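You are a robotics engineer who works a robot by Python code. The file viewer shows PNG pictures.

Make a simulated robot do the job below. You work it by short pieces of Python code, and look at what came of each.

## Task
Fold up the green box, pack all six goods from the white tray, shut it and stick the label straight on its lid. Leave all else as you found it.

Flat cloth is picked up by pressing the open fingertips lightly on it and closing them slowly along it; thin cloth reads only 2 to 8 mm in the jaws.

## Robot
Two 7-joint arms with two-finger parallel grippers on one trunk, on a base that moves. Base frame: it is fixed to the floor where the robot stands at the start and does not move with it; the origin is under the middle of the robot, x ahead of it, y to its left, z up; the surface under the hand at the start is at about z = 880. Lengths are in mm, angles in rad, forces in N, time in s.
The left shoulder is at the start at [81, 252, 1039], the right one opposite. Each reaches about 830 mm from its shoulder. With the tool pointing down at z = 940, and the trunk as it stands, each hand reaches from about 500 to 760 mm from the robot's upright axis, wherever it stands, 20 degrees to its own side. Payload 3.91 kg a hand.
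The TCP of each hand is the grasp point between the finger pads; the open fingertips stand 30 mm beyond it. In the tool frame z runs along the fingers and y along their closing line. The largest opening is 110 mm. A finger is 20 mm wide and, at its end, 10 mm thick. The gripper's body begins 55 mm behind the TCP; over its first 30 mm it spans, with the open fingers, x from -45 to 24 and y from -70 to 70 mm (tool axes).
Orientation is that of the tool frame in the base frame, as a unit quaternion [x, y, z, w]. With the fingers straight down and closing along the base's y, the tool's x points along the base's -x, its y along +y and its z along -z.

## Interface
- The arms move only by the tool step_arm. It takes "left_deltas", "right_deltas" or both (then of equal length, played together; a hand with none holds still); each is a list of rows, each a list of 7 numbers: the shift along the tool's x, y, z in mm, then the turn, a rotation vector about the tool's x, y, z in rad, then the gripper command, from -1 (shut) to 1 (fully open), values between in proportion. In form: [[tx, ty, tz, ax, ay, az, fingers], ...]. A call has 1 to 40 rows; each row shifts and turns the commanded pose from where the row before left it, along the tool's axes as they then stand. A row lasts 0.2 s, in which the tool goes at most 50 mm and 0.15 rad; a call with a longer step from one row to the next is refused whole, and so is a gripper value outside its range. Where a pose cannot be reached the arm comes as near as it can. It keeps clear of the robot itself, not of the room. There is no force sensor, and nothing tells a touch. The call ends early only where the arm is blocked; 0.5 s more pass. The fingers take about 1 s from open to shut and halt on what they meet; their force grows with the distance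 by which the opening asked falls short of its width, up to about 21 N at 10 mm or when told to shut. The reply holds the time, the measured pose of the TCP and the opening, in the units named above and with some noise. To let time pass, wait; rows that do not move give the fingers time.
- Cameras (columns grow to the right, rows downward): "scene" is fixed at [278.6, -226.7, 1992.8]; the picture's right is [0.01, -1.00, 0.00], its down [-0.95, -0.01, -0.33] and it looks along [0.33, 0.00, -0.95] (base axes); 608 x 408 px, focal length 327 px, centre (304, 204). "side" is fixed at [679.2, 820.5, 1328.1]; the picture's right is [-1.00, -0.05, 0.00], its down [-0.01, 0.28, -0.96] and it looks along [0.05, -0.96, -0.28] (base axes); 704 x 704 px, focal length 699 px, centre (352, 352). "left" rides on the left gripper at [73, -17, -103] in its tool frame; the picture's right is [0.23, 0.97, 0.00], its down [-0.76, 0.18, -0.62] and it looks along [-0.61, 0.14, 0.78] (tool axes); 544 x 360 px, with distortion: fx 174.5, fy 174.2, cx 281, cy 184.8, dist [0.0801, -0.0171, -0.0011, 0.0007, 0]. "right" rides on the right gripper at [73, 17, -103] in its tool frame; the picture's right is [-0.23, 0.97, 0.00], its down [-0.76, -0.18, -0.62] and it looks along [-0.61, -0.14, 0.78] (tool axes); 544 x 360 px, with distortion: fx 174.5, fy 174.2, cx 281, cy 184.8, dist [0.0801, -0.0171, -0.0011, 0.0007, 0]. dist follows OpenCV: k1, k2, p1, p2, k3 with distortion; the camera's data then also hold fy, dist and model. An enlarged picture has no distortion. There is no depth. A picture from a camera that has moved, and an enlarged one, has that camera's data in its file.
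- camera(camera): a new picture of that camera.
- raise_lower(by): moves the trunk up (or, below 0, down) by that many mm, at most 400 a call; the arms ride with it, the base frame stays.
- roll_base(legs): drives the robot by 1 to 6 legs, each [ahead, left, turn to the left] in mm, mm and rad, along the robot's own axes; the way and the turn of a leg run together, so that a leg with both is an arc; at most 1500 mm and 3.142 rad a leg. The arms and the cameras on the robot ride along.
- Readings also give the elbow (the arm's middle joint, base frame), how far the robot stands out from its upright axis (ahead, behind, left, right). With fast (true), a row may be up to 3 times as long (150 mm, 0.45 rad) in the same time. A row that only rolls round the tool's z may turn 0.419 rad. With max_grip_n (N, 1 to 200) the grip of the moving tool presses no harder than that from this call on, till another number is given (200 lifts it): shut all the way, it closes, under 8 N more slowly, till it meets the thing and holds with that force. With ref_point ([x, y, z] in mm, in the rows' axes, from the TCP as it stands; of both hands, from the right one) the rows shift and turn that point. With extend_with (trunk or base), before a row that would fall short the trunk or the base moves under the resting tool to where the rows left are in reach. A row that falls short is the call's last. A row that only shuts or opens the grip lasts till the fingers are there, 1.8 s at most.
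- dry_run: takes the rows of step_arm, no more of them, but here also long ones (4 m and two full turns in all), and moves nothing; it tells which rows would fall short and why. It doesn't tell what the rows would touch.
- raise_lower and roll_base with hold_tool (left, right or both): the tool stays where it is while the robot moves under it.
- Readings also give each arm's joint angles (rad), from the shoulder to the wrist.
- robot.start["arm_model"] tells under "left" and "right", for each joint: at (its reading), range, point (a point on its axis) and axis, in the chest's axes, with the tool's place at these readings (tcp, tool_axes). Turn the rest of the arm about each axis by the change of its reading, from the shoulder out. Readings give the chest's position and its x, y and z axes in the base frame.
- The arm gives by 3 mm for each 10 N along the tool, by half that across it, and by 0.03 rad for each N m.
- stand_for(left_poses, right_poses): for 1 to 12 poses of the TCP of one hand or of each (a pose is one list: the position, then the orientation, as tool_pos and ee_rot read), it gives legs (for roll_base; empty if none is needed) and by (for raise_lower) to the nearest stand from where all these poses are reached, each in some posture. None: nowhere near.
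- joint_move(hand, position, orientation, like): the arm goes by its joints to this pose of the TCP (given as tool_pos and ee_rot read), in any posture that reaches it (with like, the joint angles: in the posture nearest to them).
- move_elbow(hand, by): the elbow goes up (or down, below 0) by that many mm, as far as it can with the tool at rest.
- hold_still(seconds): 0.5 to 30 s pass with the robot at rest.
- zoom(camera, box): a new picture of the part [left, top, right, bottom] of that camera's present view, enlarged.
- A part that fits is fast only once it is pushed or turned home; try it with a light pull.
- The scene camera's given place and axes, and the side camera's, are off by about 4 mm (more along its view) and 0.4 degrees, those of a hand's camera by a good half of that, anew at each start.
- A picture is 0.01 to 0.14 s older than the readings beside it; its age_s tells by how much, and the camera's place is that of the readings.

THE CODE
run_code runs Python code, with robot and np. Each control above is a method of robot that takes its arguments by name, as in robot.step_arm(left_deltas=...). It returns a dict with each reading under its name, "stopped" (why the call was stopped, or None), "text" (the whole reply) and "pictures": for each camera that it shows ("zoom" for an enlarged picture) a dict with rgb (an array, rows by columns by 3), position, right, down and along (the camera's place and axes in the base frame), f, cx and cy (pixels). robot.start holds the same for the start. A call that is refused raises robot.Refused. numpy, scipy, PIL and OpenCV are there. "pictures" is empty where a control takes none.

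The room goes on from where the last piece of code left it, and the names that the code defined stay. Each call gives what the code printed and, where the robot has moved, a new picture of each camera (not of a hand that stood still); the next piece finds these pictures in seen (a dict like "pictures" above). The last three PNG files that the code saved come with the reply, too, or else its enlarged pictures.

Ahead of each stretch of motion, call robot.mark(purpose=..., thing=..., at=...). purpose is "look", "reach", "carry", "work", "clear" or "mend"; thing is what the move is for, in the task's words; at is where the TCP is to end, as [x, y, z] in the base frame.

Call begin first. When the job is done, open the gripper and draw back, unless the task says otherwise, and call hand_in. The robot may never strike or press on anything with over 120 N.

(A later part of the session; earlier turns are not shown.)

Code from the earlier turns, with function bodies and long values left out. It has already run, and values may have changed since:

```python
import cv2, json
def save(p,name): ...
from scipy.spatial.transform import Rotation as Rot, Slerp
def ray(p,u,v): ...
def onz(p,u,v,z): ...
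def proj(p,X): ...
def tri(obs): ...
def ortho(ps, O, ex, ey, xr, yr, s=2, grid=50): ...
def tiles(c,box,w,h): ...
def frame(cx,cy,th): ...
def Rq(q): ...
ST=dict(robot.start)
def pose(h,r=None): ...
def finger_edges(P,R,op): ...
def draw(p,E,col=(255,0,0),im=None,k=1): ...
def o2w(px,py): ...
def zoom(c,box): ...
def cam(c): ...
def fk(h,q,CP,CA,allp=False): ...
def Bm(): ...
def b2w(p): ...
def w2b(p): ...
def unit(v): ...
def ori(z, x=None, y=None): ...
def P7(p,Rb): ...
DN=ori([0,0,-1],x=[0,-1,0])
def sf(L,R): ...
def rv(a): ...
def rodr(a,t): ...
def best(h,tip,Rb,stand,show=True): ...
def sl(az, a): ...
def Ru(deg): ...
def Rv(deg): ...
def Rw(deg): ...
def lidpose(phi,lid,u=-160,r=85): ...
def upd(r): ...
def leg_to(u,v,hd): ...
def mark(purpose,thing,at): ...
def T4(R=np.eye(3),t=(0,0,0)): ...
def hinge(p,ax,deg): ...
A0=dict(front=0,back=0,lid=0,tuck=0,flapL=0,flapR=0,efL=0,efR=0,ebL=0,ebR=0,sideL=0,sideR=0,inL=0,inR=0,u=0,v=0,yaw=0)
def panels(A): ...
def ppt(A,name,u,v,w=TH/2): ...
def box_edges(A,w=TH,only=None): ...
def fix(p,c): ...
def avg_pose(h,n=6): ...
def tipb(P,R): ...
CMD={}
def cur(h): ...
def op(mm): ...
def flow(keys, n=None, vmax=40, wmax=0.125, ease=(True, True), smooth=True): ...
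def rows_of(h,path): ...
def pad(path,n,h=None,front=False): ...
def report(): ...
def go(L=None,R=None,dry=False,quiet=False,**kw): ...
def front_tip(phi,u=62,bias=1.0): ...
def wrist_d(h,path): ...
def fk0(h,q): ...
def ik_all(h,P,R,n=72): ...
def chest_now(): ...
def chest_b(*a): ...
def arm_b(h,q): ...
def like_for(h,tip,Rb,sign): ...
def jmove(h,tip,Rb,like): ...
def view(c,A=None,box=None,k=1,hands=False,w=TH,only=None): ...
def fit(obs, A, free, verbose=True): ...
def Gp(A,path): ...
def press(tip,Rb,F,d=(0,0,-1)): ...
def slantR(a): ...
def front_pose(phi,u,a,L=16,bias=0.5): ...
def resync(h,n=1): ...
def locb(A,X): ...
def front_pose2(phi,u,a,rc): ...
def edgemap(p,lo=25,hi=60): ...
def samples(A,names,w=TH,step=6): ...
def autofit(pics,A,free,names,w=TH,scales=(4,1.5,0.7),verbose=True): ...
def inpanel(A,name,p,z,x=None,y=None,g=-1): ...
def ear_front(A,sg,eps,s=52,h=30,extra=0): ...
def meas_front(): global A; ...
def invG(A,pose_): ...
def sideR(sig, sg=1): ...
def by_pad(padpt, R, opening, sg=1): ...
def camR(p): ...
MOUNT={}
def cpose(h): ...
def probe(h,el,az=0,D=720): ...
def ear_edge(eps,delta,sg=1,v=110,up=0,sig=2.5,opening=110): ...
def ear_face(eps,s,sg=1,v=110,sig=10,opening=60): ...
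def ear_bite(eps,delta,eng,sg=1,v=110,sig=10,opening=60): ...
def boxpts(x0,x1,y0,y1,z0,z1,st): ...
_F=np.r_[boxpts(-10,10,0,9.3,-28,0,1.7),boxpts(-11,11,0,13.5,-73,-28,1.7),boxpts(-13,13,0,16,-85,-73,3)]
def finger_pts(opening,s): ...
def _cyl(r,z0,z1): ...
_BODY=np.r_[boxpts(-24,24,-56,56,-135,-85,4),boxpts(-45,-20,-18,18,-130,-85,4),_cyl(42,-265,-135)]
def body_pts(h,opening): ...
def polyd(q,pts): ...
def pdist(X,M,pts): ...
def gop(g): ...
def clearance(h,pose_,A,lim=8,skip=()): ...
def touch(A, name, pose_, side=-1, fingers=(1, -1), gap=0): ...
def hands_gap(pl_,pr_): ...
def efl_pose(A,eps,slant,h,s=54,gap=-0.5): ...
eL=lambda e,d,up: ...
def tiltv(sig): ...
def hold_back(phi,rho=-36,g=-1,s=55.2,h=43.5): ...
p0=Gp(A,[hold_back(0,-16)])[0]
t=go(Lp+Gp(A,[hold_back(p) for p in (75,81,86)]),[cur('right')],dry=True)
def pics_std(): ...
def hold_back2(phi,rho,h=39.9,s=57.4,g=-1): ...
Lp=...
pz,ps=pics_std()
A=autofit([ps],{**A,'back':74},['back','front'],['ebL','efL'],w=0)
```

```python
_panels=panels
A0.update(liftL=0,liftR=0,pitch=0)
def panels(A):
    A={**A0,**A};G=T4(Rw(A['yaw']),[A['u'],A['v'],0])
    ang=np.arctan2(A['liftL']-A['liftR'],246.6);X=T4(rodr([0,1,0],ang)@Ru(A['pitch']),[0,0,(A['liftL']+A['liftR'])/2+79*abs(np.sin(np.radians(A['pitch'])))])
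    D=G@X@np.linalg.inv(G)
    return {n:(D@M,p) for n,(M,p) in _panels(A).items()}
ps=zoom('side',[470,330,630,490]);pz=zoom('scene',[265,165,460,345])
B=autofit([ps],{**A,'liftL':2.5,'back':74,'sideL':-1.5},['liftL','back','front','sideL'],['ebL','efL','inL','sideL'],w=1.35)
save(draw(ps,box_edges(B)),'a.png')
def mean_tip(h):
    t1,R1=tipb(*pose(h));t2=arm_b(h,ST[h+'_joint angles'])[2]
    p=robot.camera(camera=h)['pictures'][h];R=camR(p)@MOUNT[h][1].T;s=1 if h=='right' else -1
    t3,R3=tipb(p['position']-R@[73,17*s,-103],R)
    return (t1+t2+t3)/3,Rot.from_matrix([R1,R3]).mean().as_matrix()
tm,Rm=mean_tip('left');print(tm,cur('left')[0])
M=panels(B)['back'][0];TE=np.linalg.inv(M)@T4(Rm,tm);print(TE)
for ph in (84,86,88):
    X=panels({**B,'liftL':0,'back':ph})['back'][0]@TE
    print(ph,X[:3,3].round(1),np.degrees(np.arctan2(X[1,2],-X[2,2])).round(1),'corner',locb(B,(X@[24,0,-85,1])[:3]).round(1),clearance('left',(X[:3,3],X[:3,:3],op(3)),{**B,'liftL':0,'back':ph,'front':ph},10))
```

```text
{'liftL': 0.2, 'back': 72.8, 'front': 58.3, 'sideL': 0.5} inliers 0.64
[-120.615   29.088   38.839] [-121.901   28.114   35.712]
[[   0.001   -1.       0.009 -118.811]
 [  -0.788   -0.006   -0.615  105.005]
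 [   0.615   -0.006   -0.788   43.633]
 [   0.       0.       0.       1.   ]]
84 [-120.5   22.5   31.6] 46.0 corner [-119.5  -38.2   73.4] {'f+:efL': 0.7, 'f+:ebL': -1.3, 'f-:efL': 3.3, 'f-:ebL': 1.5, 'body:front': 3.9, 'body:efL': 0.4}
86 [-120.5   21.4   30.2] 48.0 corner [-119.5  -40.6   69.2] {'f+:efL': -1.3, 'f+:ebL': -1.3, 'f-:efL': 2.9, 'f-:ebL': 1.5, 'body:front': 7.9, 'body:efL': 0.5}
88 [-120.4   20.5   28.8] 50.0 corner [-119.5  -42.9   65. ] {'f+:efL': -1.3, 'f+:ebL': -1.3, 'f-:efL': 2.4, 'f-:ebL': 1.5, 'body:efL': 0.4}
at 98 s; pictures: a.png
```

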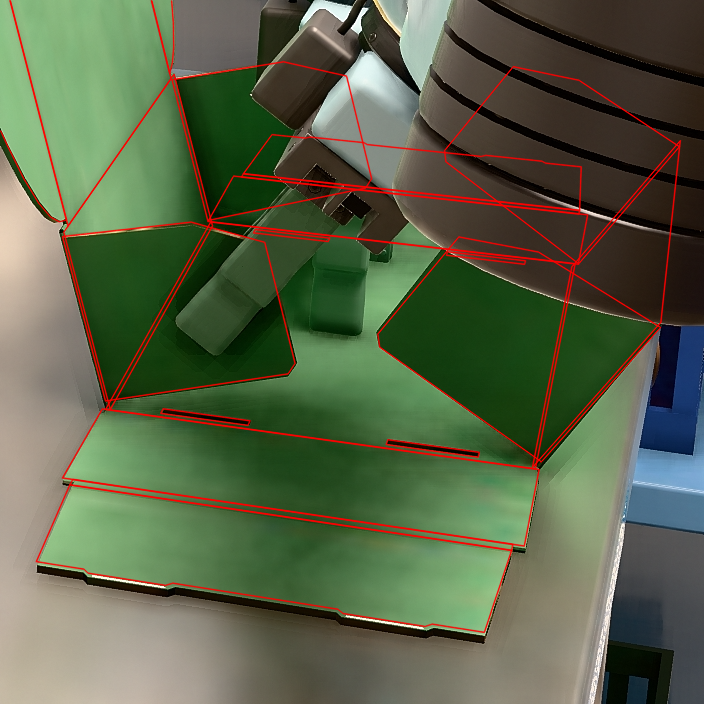

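```python
A={**B,'liftL':0,'sideL':0,'lid':0,'tuck':-3}
def Tpose(X,g): return X[:3,3].copy(),X[:3,:3].copy(),g
def cmd_in(name,h,A): t,R,g=cur(h);return np.linalg.inv(panels(A)[name][0])@T4(R,t)
TC=cmd_in('back','left',A)
def slipped(T,deg):
    c=T[:3,3]-22*T[:3,2];R=Ru(deg);return T4(R,c-R@c)@T
Lp=[Tpose(panels({**A,'back':p})['back'][0]@slipped(TC,d),-1) for p,d in [(73.5,-1.5),(74.5,-3.5),(75.5,-5.5)]]
print(clearance('left',Lp[-1],{**A,'back':75.5},15))
def efr_grip(A,back_off=0,g=-1,rho=11.6):
    z=np.array([-np.sin(np.radians(rho)),np.cos(np.radians(rho)),0]);c=np.array([120.5+48,-79-45,1.35])
    return inpanel(A,'efR',c+(20-back_off)*z,z,x=[-1,0,0],g=g)
B={**A,'efR':82}
rc=cur('right');rc0=(np.array([48,-4,3.]),rc[1],rc[2])
Rp=flow([rc,(np.array([50,-12,45.]),DN,op(70)),(np.array([72,-45,100.]),tiltv(8),op(44)),efr_grip(B,72,op(28)),efr_grip(B,35,op(26)),efr_grip(B,0,op(26))],vmax=30)
for p in Rp: print(p[0].round(0),clearance('right',p,{**A,'back':75.5},8),hands_gap(Lp[-1],p))
t=go(Lp,Rp,dry=True)
if 'every row' in t:
    mark('work','green box',Lp[-1][0]-30*Lp[-1][1][:,2])
    go(Lp,[cur('right')],quiet=True)
    mark('reach','green box',Rp[-1][0]-30*Rp[-1][1][:,2])
    go([cur('left')],[cur('right')]+Rp,max_grip_n=200)
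    pz,ps=pics_std()
    A=autofit([pz,ps],A,['u','v','yaw'],['inL','sideL','inR','sideR'])
    A=autofit([ps],{**A,'back':75},['back','front'],['ebL','efL'],w=0)
    save(view('side',A,[470,330,630,490],hands=True),'a.png')
    save(view('right',A,k=2.5,hands=True),'b.png')
```

```text
{'f+:ebL': -0.9, 'f-:ebL': -0.9}
[50. -4.  5.] {'f+:floor': 1.8, 'f+:table': 4.5, 'f-:floor': 1.8, 'f-:table': 4.5} 57.0
[50. -7. 25.] {} 59.0
[ 50. -14.  50.] {} 59.0
[ 56. -25.  75.] {} 65.0
[ 67. -39.  95.] {} 79.0
[ 82. -55. 104.] {} 99.0
[107. -75. 110.] {} 130.0
[127. -90. 113.] {} 153.0
[129. -89. 105.] {} 157.0
[128. -77.  74.] {} 145.0
[127. -70.  55.] {} 141.0
[127. -67.  46.] {} 141.0
left 12 rows, max 1.1 0.017
right 12 rows, max 34.0 0.08
every row is in reach
["left joints allow a turn about the tool's z of: [1.571, -4.712]", "right joints allow a turn about the tool's z of: [1.745, -4.189]"]
["left joints allow a turn about the tool's z of: [1.571, -4.712]", "right joints allow a turn about the tool's z of: [1.396, -4.538]"]
left tip [-121.4   27.4   34.9] err [0.4 2.6 2. ] rot err [ 0.005 -0.     0.003] open 2.6 q [ 2.4   0.6  -1.65  2.08 -1.91  1.53 -1.54] elbow [-427. -123.  232.]
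right tip [128.4 -67.2  41.6] err [ 1.5 -0.1 -4.2] rot err [ 0.006  0.    -0.001] open 25.9 q [ 2.43  0.73 -1.57  2.22  1.5  -1.5   1.53] elbow [ 433. -223.  234.]
{'u': -0.8, 'v': -14.1, 'yaw': 1.4} inliers 0.28
{'back': 74.3, 'front': 58.4} inliers 0.65
at 102 s; pictures: scene, right, left, side, a.png, b.png
```

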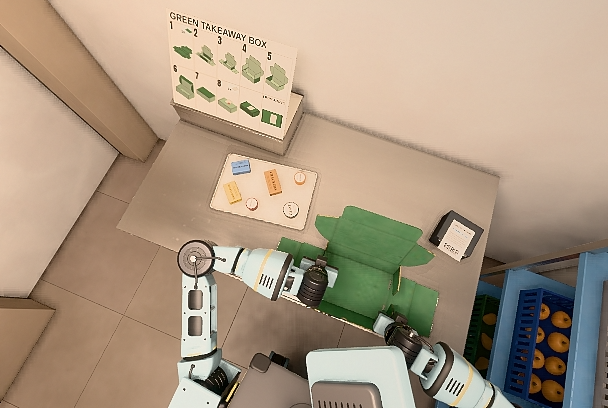

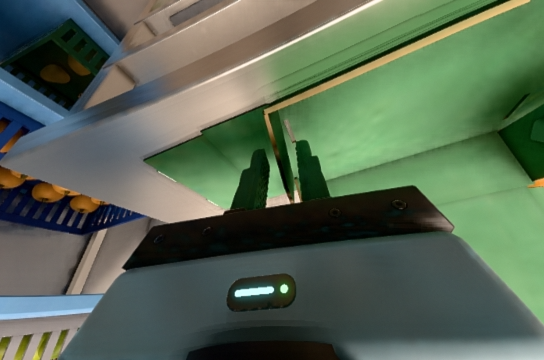

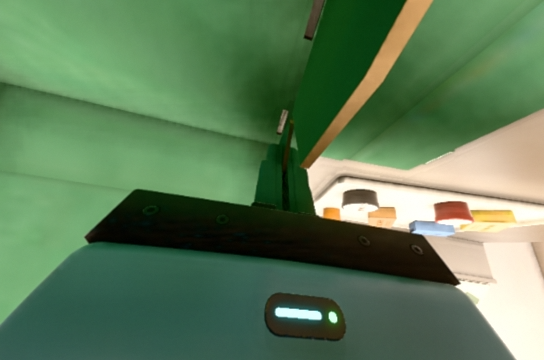

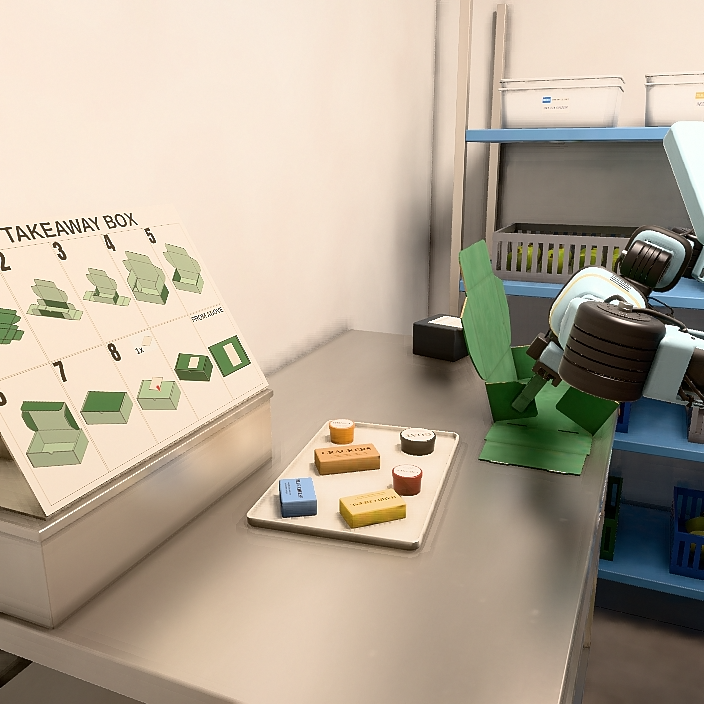

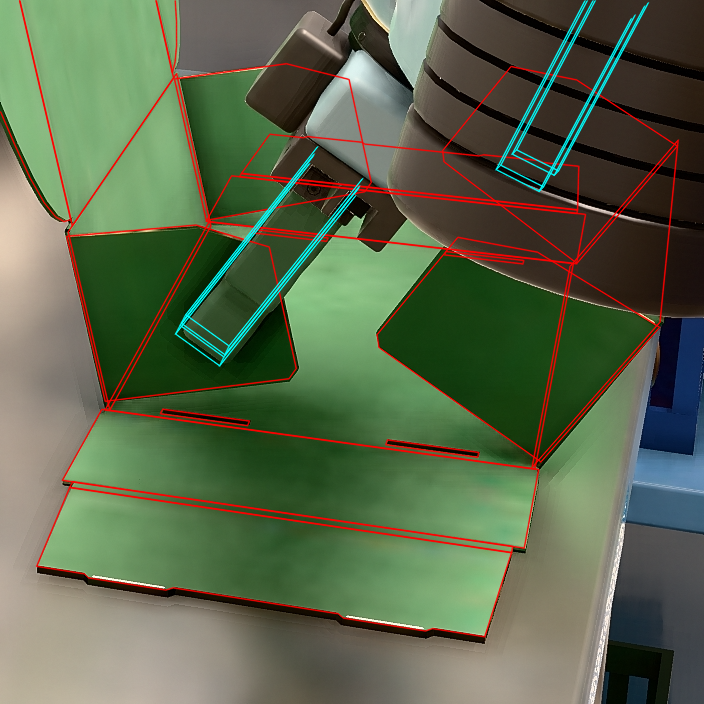

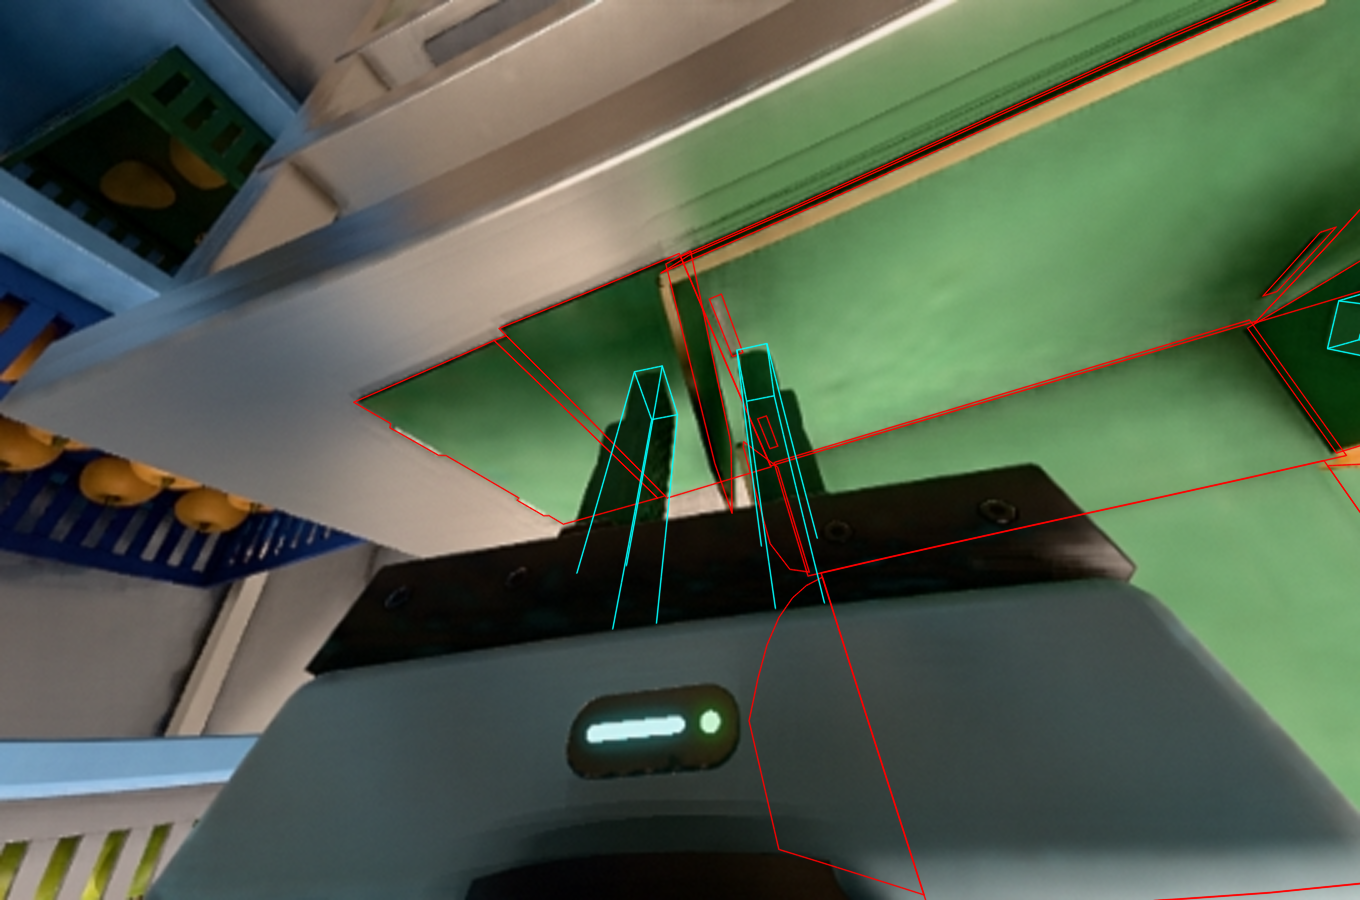

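```python
def sync(h):
    t,R=mean_tip(h);Rw_=Bm()@R;CMD[h]=(b2w(t)-30*Rw_[:,2],CMD[h][1])
sync('right');print(cur('right')[0])
tm,Rm=mean_tip('left');errL=tm-cur('left')[0];print(tm,errL)
TE=np.linalg.inv(panels(A)['back'][0])@T4(Rm,tm)
for pb,pf in ((85,89),(86,89),(87,89),(88,89),(86,87),(87,87)):
    X=panels({**A,'back':pb})['back'][0]@TE
    # height of the finger side and the heel over the front ear's top corners
    tt=ppt({**A,'front':pf},'efL',-195,-134.5);cc=ppt({**A,'front':pf},'efL',-160,-147.6)
    Lt=np.linalg.inv(X)@np.r_[tt,1]
    print(pb,pf,'sig',np.degrees(np.arctan2(X[1,2],-X[2,2])).round(1),'ear tip in tool',Lt[:3].round(1),'heel',(X@[24,0,-85,1])[1:3].round(1),'ear top',cc[1:].round(1),'cam',(X@[58,-17,-125,1])[:3].round(0))
```

```text
[128.825 -67.114  42.706]
[-120.65    26.818   35.291] [1.178 2.02  2.364]
85 89 sig 42.2 ear tip in tool [ 12.3   3.5 -51.5] heel [-53.7  75.1] ear top [-57.8  70.6] cam [-101. -105.   82.]
86 89 sig 43.2 ear tip in tool [ 10.5   3.5 -51.9] heel [-55.   73.1] ear top [-57.8  70.6] cam [-101. -107.   79.]
87 89 sig 44.2 ear tip in tool [  8.8   3.5 -52.3] heel [-56.2  71. ] ear top [-57.8  70.6] cam [-101. -108.   76.]
88 89 sig 45.2 ear tip in tool [  7.1   3.5 -52.7] heel [-57.4  68.9] ear top [-57.8  70.6] cam [-100. -109.   73.]
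86 87 sig 43.2 ear tip in tool [ 10.3   3.5 -55.2] heel [-55.   73.1] ear top [-60.2  71.9] cam [-101. -107.   79.]
87 87 sig 44.2 ear tip in tool [  8.5   3.5 -55.5] heel [-56.2  71. ] ear top [-60.2  71.9] cam [-101. -108.   76.]
at 102 s; pictures: none, as the robot has not moved
```

```python
B={**A,'efR':82}
TR=cmd_in('efR','right',B)
rc=cur('right')
Rp=[(rc[0],rc[1],-1)]*3+[Tpose(panels({**A,'front':f,'efR':e})['efR'][0]@TR,-1) for f,e in [(61,82.5),(67,84),(74,85.5),(80,87),(85,88),(89,88.5)]]
Lp=[cur('left')]*7
for pb in (77,80,83,85,86.3):
    X=panels({**A,'back':pb})['back'][0]@TE;Rl=X[:3,:3]@Rm.T@cur('left')[1]
    Lp.append((X[:3,3]-errL,Rl,-1))
print(clearance('right',Rp[-1],{**A,'front':89,'efR':88.5,'back':86.3},15),hands_gap(Lp[-1],Rp[-1]))
t=go(Lp,Rp,dry=True)
if 'every row' in t:
    mark('work','green box',Rp[-1][0]-30*Rp[-1][1][:,2])
    go(Lp,Rp)
    pz,ps=pics_std()
    A=autofit([pz,ps],A,['u','v','yaw'],['inL','sideL','inR','sideR'])
    A=autofit([ps],{**A,'back':86,'front':88,'efR':88.5},['back','front'],['ebL','efL'],w=0)
    save(view('side',A,[470,330,630,490],hands=True),'a.png')
    save(draw(pz,box_edges(A),k=2),'b.png')
```

```text
{'f+:efR': -1.1, 'f-:efR': 0.6} 132.0
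left 12 rows, max 4.1 0.052
right 12 rows, max 8.9 0.125
every row is in reach
["left joints allow a turn about the tool's z of: [1.92, -4.712]", "right joints allow a turn about the tool's z of: [2.269, -4.189]"]
left tip [-120.7   21.    25.9] err [1.  2.4 1. ] rot err [-0.    -0.004 -0.001] open 2.6 q [ 2.4   0.6  -1.71  2.23 -2.16  1.58 -1.37] elbow [-425. -117.  219.]
right tip [123.2 -48.8  26.5] err [-0.5 -0.1  1.2] rot err [ 0.012 -0.002 -0.002] open 2.4 q [ 2.37  0.53 -1.59  1.7   1.92 -1.71  1.12] elbow [ 378. -176.  220.]
{'u': -0.0, 'v': -13.9, 'yaw': 1.4} inliers 0.27
{'back': 85.7, 'front': 88.2} inliers 0.58
at 105 s; pictures: scene, right, left, side, a.png, b.png
```

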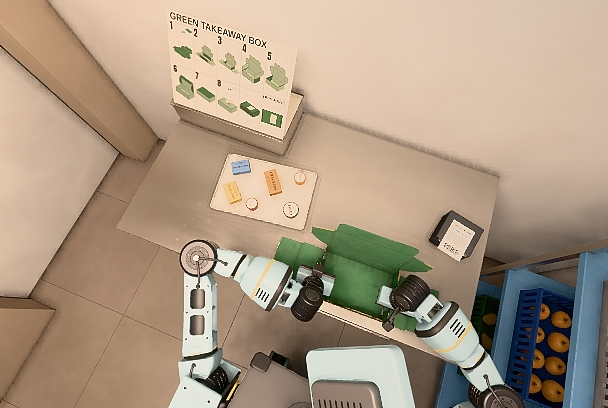

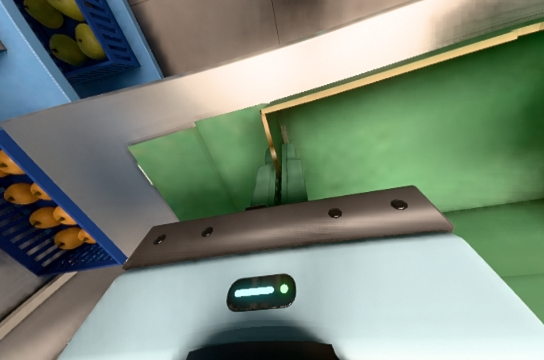

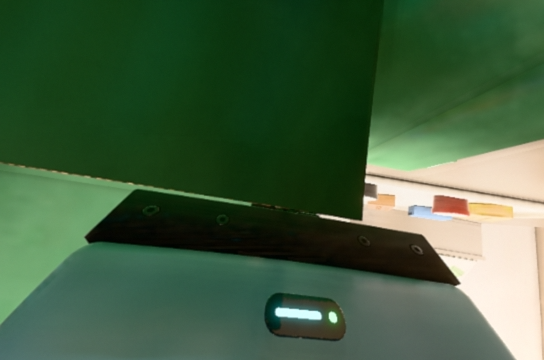

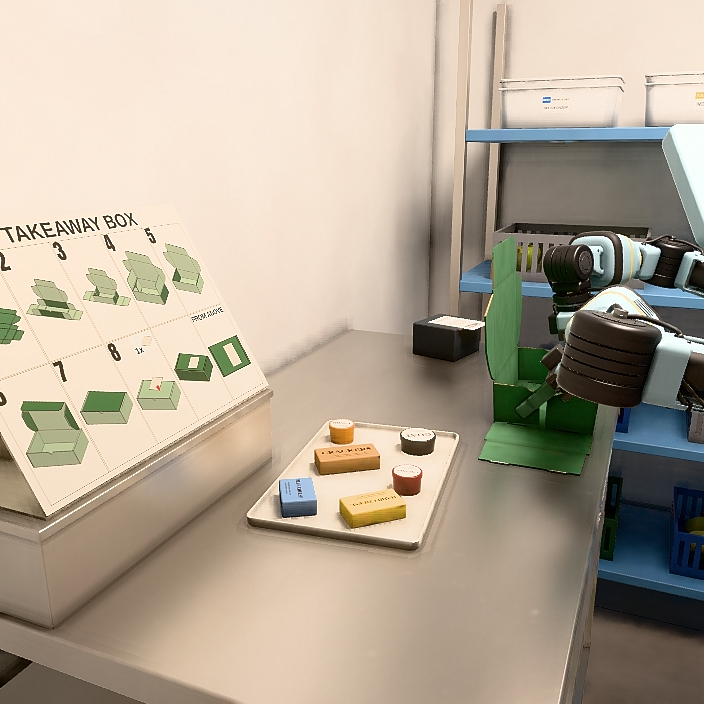

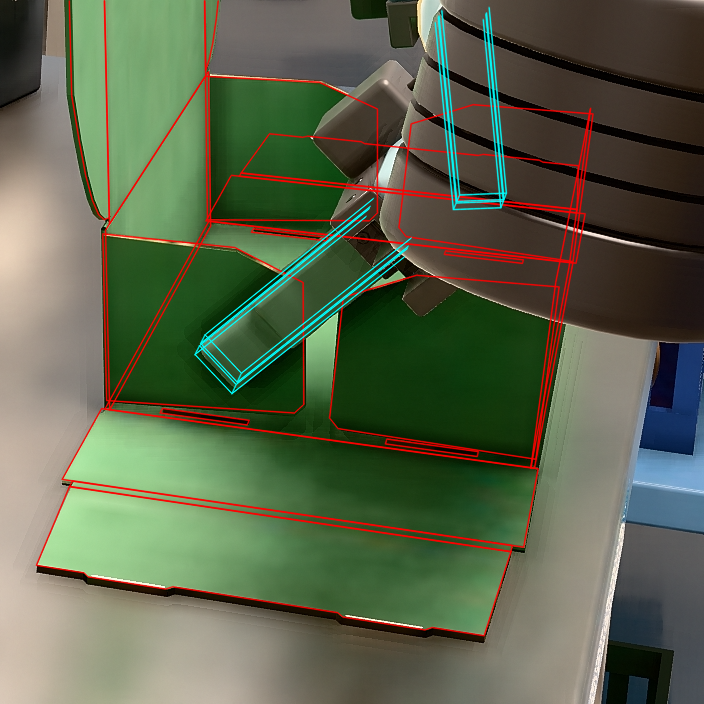

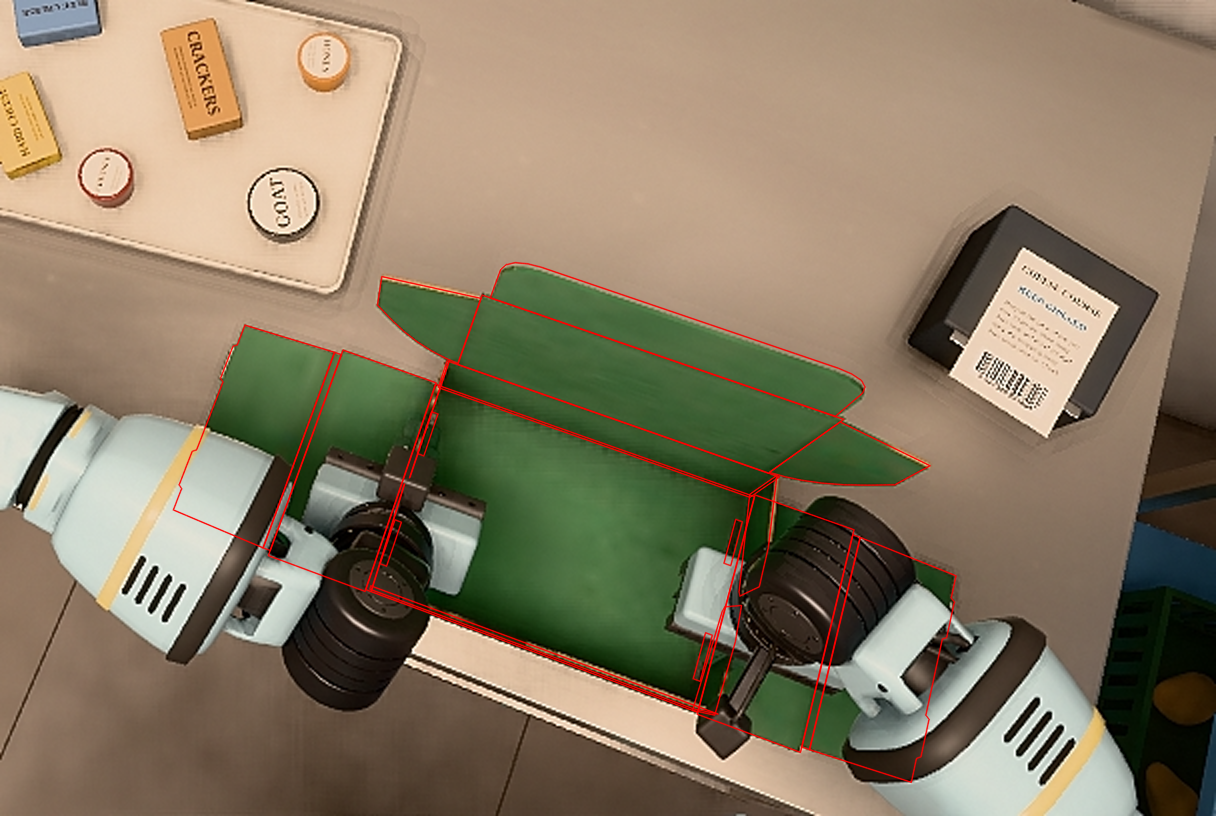

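```python
def qgrip(path,g0,delay=0):
    gs=[g0]*delay+[p[2] for p in path];out=[];last=g0
    P=list(path)+[path[-1]]*delay
    for p,g in zip(P,gs):
        if abs(gop(g)-gop(last))>=3.2 or g in (-1,1): last=g
        out.append((p[0],p[1],last))
    return out
def prof(beta,gam,r,off=1.35):
    b,m,p=np.radians([beta,beta+gam/2,beta+gam]);S1=np.array([123.3,1.35])+74.2*np.array([np.cos(b),np.sin(b)]);S2=S1+5.6*np.array([np.cos(m),np.sin(m)])
    return S1,S2,S2+r*np.array([np.cos(p),np.sin(p)])+off*np.array([np.sin(p),-np.cos(p)])
def side_pose(beta,gam,sig,r,opening=None,sg=1,v=0,off=1.0):
    # inner finger's tip on the inner wall at radius r; with opening None the outer finger's tip meets the outer wall
    S1,S2,C=prof(beta,gam,r,off);s=np.radians(sig);y=np.array([-np.cos(s),np.sin(s)]);psi=beta+gam
    k=np.clip((180-sig-psi)/12+0.5,0,1);pad=C-8.5*k*y
    if opening is None:
        b=np.radians(beta);n=np.array([np.sin(b),-np.cos(b)]);opening=((pad-np.array([123.3,1.35]))@n-off)/(y@n)
    c=pad-y*opening/2
    return np.array([sg*c[0],v,c[1]]),sideR(sig,sg),op(opening)
rc=cur('right');up=(rc[0]-62*rc[1][:,2],rc[1],op(26))
preR=Gp(A,[(np.array([297,0,16.]),sideR(52),-1)])[0]
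Rp=[(rc[0],rc[1],op(26))]+flow([(rc[0],rc[1],op(26)),up,(np.array([200,-35,100.]),sideR(22),op(26)),(np.array([290,-12,70.]),sideR(45),-1),preR],vmax=34,wmax=0.12)
Rp=qgrip(Rp,-1)
def rolled(p,deg,ue=-123.3):
    Gm=T4(Rw(A['yaw']),[A['u'],A['v'],0]);R=rodr([0,1,0],np.radians(deg*np.sign(ue)));c=np.array([ue,0,0])
    return Tpose(Gm@T4(R,c-R@c)@np.linalg.inv(Gm)@T4(p[1],p[0]),p[2])
LH=cur('left')
Lp=[LH]*(len(Rp)-4)+[rolled(LH,d) for d in (1,3,5,6)]
for p in Rp: print(p[0].round(0),round(gop(p[2])),clearance('right',p,A,8),end=' ')
t=go(Lp,Rp,dry=True)
if 'every row' in t:
    mark('reach','green box',Rp[-1][0]-30*Rp[-1][1][:,2])
    go(Lp,Rp)
    B={**A,'liftR':26,'sideL':6,'efR':84}
    save(view('side',B,[470,330,630,490],hands=True),'a.png')
    save(view('right',B,k=2.5,hands=True),'b.png')
    save(view('scene',B,[265,165,460,345],k=2),'c.png')
```

```text
[124. -49.  25.] 26 {} [124. -46.  40.] 26 {} [124. -41.  68.] 26 {} [124. -37.  87.] 26 {} [135. -37.  93.] 26 {} [157. -36.  97.] 26 {} [184. -36. 100.] 26 {} [208. -34. 100.] 26 {} [238. -28.  95.] 16 {} [268. -20.  86.] 9 {} [288. -13.  73.] 2 {} [294.  -9.  54.] 0 {} [297.  -7.  29.] 0 {} [297.  -7.  16.] 0 {} left 14 rows, max 1.6 0.035
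right 14 rows, max 35.4 0.112
every row is in reach
["left joints allow a turn about the tool's z of: [1.92, -4.887]", "right joints allow a turn about the tool's z of: [2.967, -3.316]"]
left tip [-124.1   20.8   26.6] err [0.2 2.3 1.6] rot err [ 0.004  0.003 -0.001] open 2.6 q [ 2.37  0.66 -1.69  2.26 -2.19  1.52 -1.34] elbow [-442. -126.  213.]
right tip [296.4  -7.2  19.4] err [-0.5 -0.6  3.4] rot err [ 0.006 -0.006 -0.002] open 0.2 q [ 1.97  1.1  -1.3   1.43  2.35 -1.46  0.2 ] elbow [ 513. -307.  131.]
at 109 s; pictures: scene, right, left, side, a.png, b.png, c.png
```

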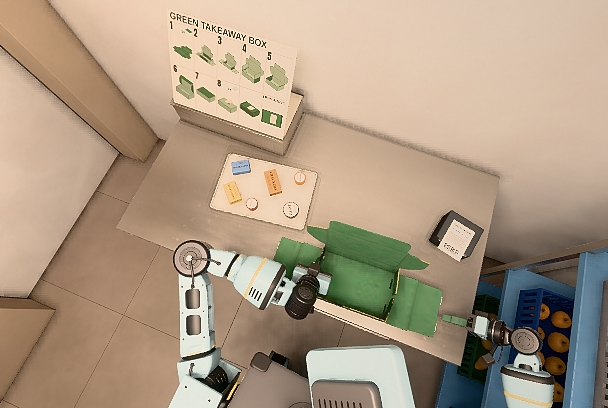

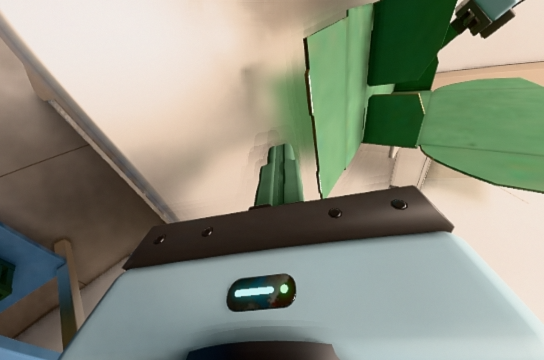

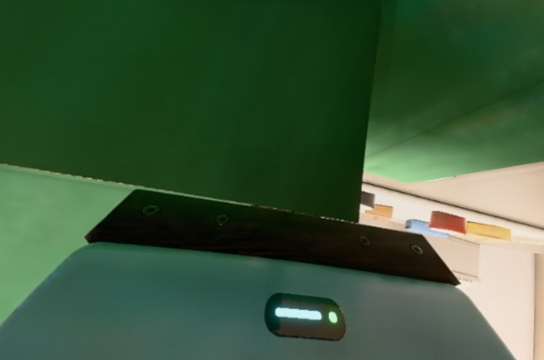

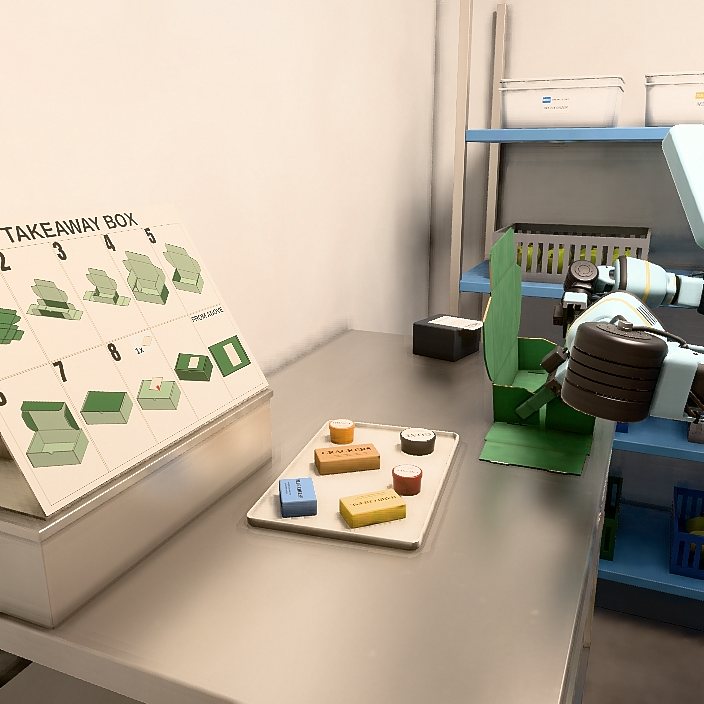

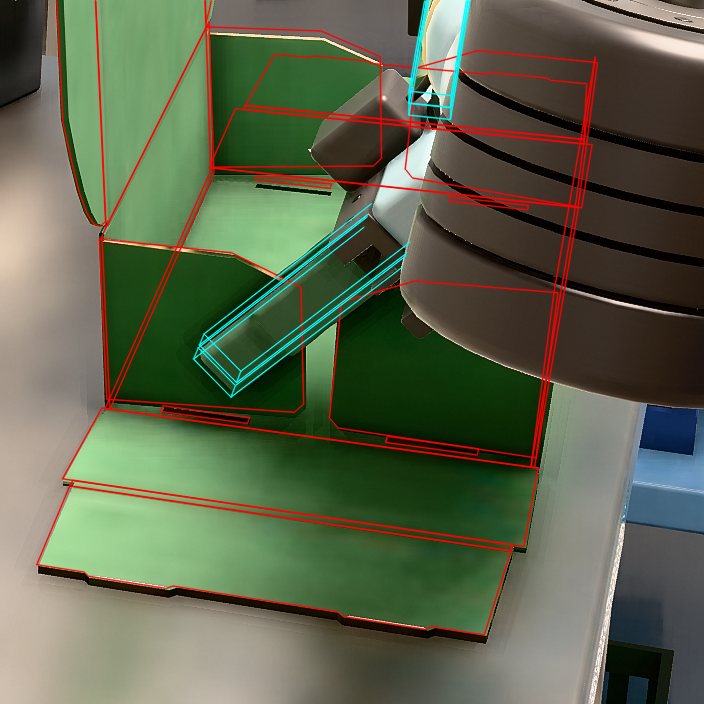

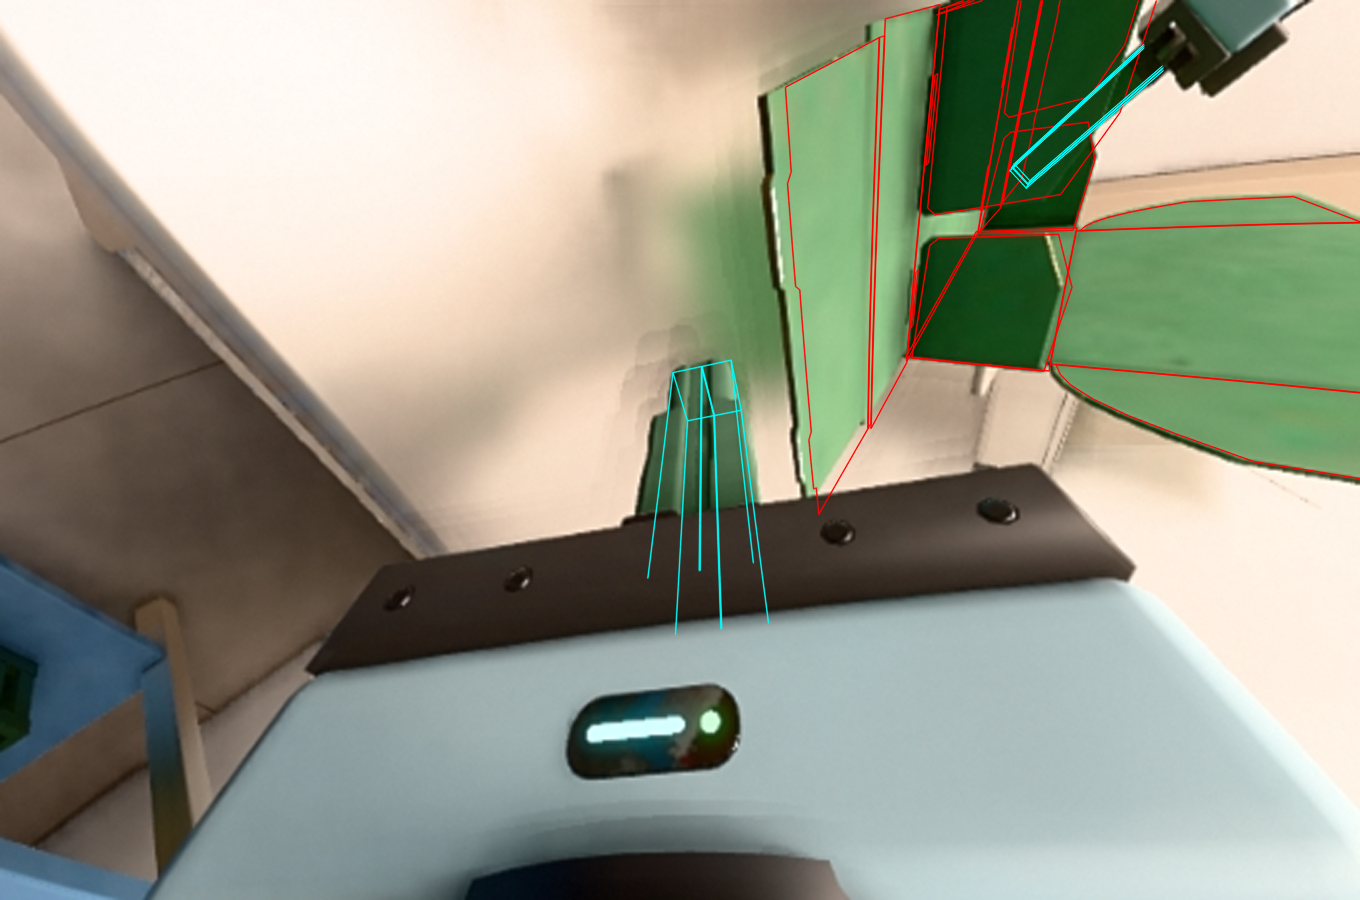

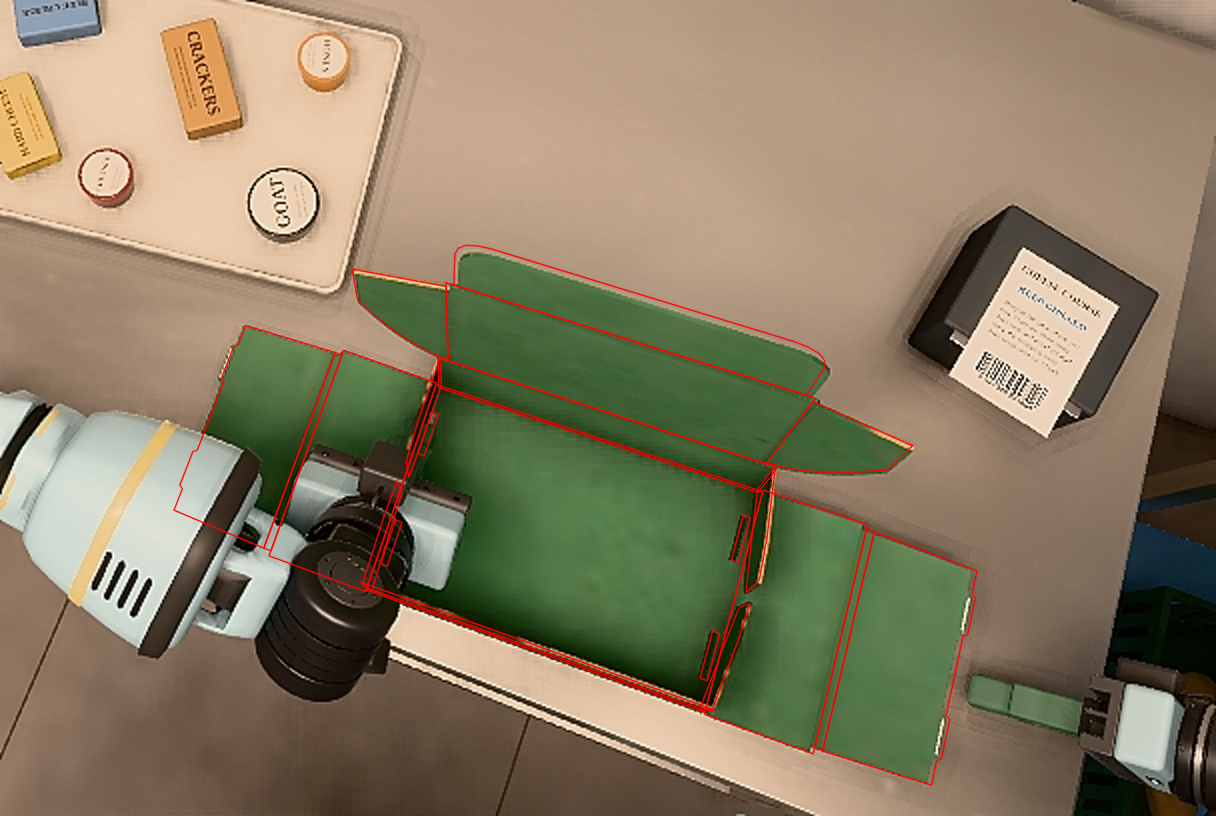

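```python
import inspect
names=['go','flow','cur','report','upd','op','gop','Gp','press','sideR','side_pose','prof','qgrip','rolled','view','panels','ppt','autofit','pics_std','clearance','mean_tip','sync','mark','zoom','cam','draw','save','tiles','ortho','touch','by_pad','inpanel','slantR','tiltv','ori','jmove','best','like_for','leg_to','wrist_d','hands_gap','T4','Tpose','cmd_in','onz','tri','proj','fit','box_edges']
report()
ps=zoom('scene',[300,130,460,250]); save(ps,'a.png')
pd=zoom('side',[300,300,620,540]); save(pd,'b.png')
pr=cam('right'); save(cv2.resize(pr['rgb'],None,fx=2,fy=2,interpolation=cv2.INTER_CUBIC),'c.png')
print(proj(cam('scene'),b2w([0,0,0])),proj(cam('side'),b2w([0,0,0])))
```

```text
left tip [-124.1   20.8   26.6] err [0.2 2.3 1.6] rot err [ 0.004  0.003 -0.001] open 2.6 q [ 2.37  0.66 -1.69  2.26 -2.19  1.52 -1.34] elbow [-442. -126.  213.]
right tip [296.4  -7.2  19.4] err [-0.5 -0.6  3.4] rot err [ 0.006 -0.006 -0.002] open 0.2 q [ 1.97  1.1  -1.3   1.43  2.35 -1.46  0.2 ] elbow [ 513. -307.  131.]
[353.35  280.549] [542.436 405.533]
at 109 s; pictures: a.png, b.png, c.png
```

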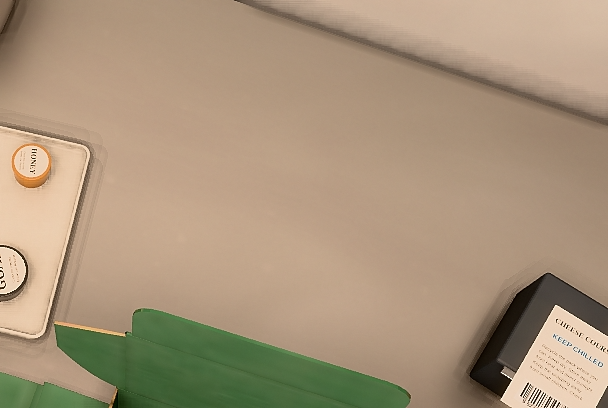

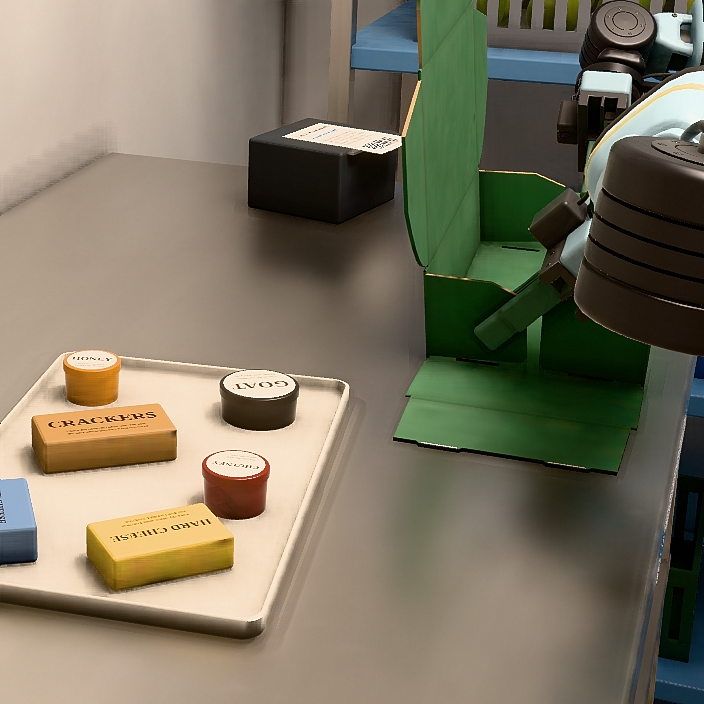

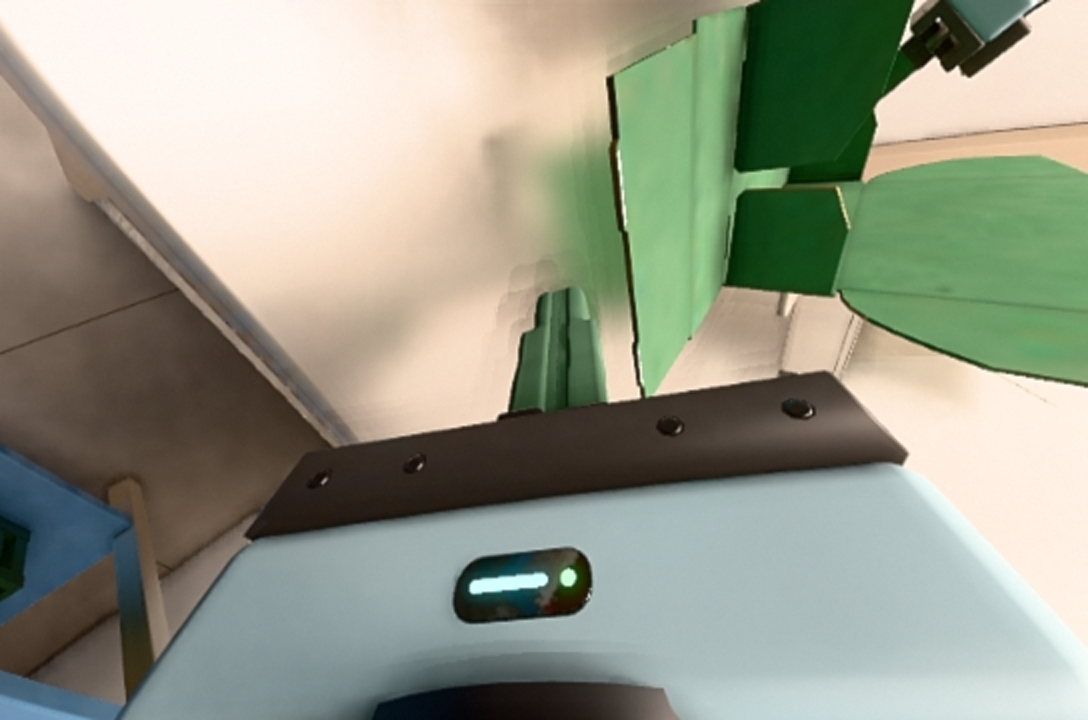

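```python
print(A0)
print(_F.min(0),_F.max(0),len(_F)); print(np.unique(_F[:,2]).round(1))
for z in np.unique(_F[:,2])[::3]:
    k=_F[:,2]==z; print(round(z,1),_F[k,0].min().round(1),_F[k,0].max().round(1),_F[k,1].min().round(1),_F[k,1].max().round(1))
print(_BODY.min(0),_BODY.max(0))
Ar={**A,'liftR':23.5,'ebR':83,'efR':84}
ps=zoom('scene',[290,215,440,345]); save(draw(ps,box_edges(Ar)),'a.png'); save(ps,'b.png')
pr=zoom('right',[230,0,500,230]); save(draw(pr,box_edges(Ar,0)),'c.png')
```

```text
{'front': 0, 'back': 0, 'lid': 0, 'tuck': 0, 'flapL': 0, 'flapR': 0, 'efL': 0, 'efR': 0, 'ebL': 0, 'ebR': 0, 'sideL': 0, 'sideR': 0, 'inL': 0, 'inR': 0, 'u': 0, 'v': 0, 'yaw': 0, 'liftL': 0, 'liftR': 0, 'pitch': 0}
[-13.   0. -85.] [13. 16.  0.] 2332
[-85.  -82.  -79.  -76.  -73.  -71.3 -69.7 -68.  -66.3 -64.7 -63.  -61.3 -59.7 -58.  -56.3 -54.7 -53.  -51.3 -49.7 -48.  -46.3 -44.7 -43.  -41.3 -39.7 -38.
 -36.3 -34.7 -33.  -31.3 -29.7 -28.  -26.4 -24.7 -23.1 -21.4 -19.8 -18.1 -16.5 -14.8 -13.2 -11.5  -9.9  -8.2  -6.6  -4.9  -3.3  -1.6   0. ]
-85.0 -13.0 13.0 0.0 16.0
-76.0 -13.0 13.0 0.0 16.0
-69.7 -11.0 11.0 0.0 13.5
-64.7 -11.0 11.0 0.0 13.5
-59.7 -11.0 11.0 0.0 13.5
-54.7 -11.0 11.0 0.0 13.5
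-49.7 -11.0 11.0 0.0 13.5
-44.7 -11.0 11.0 0.0 13.5
-39.7 -11.0 11.0 0.0 13.5
-34.7 -11.0 11.0 0.0 13.5
-29.7 -11.0 11.0 0.0 13.5
-24.7 -10.0 10.0 0.0 9.3
-19.8 -10.0 10.0 0.0 9.3
-14.8 -10.0 10.0 0.0 9.3
-9.9 -10.0 10.0 0.0 9.3
-4.9 -10.0 10.0 0.0 9.3
0.0 -10.0 10.0 0.0 9.3
[ -45.  -56. -265.] [ 42.  56. -85.]
at 109 s; pictures: a.png, b.png, c.png
```

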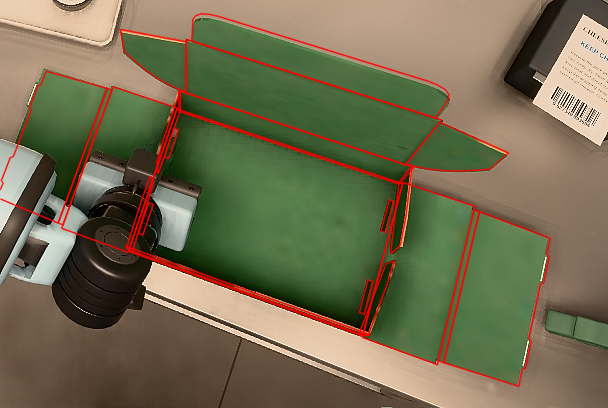

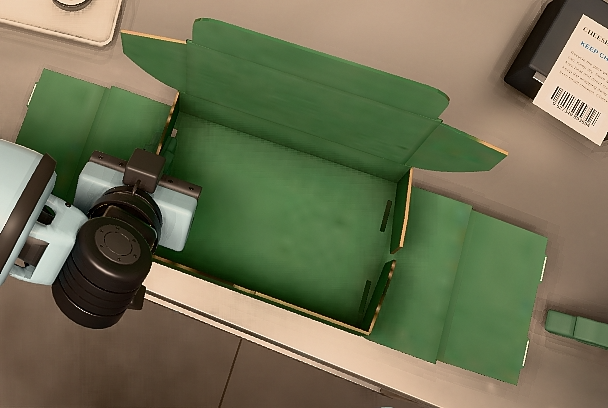

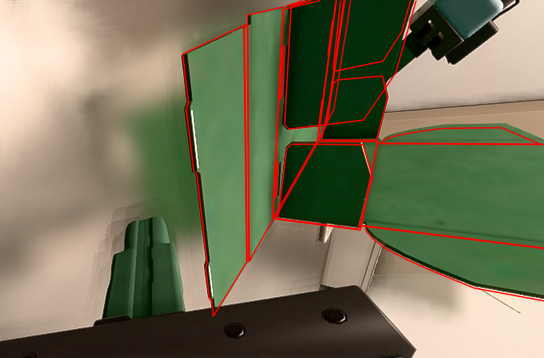

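```python
print(mean_tip('right')[0].round(1), cur('right')[0].round(1)); sync('right'); print(cur('right')[0].round(1))
states=[(13,0,55,55,0),(25,8,60,53,0),(40,20,60,51,0),(55,33,60,50,25),(66,45,62,49,55),(75,55,66,48,None),(84,70,58,48,None),(89,90,46,48,None),(90,110,35,48,None),(90,130,25,48,None),(90,150,15,48,None),(90,165,7.5,48,None),(90,180,0,48,None)]
for b,g,s,r,o in states:
    p=Gp(A,[side_pose(b,g,s,r,o)])[0]
    print((b,g,s),p[0].round(1),round(gop(p[2]),1),clearance('right',p,{**A,'sideR':b,'inR':g,'ebR':min(90,83+max(0,b-83)),'efR':min(90,84+max(0,b-84))},lim=6),wrist_d('right',[p]),hands_gap(LH,p))
```

```text
[297.1  -7.7  18.7] [296.9  -6.6  16. ]
[297.   -7.8  18.8]
(13, 0, 55) [259.6  -7.5  23.7] 0.0 {'f+:inR': -1.3, 'f-:inR': 2.1} [510.] 324.0
(25, 8, 60) [244.6  -7.9  56.1] 0.0 {'f+:inR': -1.1} [508.] 306.0
(40, 20, 60) [214.3  -8.6  89.6] 0.0 {'f+:inR': -1.0} [497.] 275.0
(55, 33, 60) [180.8  -9.4  99.2] 25.0 {'f+:inR': -0.7} [485.] 235.0
(66, 45, 62) [153.8 -10.1  89.1] 55.0 {'f+:inR': -0.4} [476.] 202.0
(75, 55, 66) [124.8 -10.8  85.2] 67.3 {'f+:inR': -0.3, 'f-:sideR': -0.3} [469.] 173.0
(84, 70, 58) [106.7 -11.2  68.3] 79.5 {'f+:inR': -0.3, 'f-:efR': -1.3, 'f-:ebR': -1.1, 'f-:sideR': -0.4} [462.] 146.0
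(89, 90, 46) [ 98.7 -11.4  54.5] 74.9 {'f+:inR': -0.3, 'f-:efR': 1.6, 'f-:ebR': 1.6, 'f-:sideR': -0.4} [458.] 132.0
(90, 110, 35) [ 98.7 -11.4  45.4] 62.3 {'f+:inR': -0.3, 'f-:efR': 2.5, 'f-:ebR': 2.5, 'f-:sideR': -0.3} [458.] 133.0
(90, 130, 25) [102.5 -11.3  37.7] 48.0 {'f+:inR': -0.3, 'f-:efR': 2.4, 'f-:ebR': 2.4, 'f-:sideR': -0.3} [459.] 142.0
(90, 150, 15) [108.6 -11.2  31.7] 32.4 {'f+:inR': -0.3, 'f-:efR': 2.4, 'f-:ebR': 2.4, 'f-:sideR': -0.3} [462.] 142.0
(90, 165, 7.5) [114.3 -11.1  28.9] 20.1 {'f+:inR': -0.3, 'f-:efR': 2.4, 'f-:ebR': 2.4, 'f-:sideR': -0.3} [465.] 135.0
(90, 180, 0) [120.4 -10.9  27.6] 7.6 {'f+:efR': 2.5, 'f+:ebR': 2.5, 'f+:sideR': 5.2, 'f+:spR': 1.1, 'f+:inR': -0.3, 'f-:efR': 2.4, 'f-:ebR': 2.4, 'f-:sideR': -0.3, 'f-:spR': 1.0, 'f-:inR': 5.2} [469.] 129.0
at 109 s; pictures: none, as the robot has not moved
```

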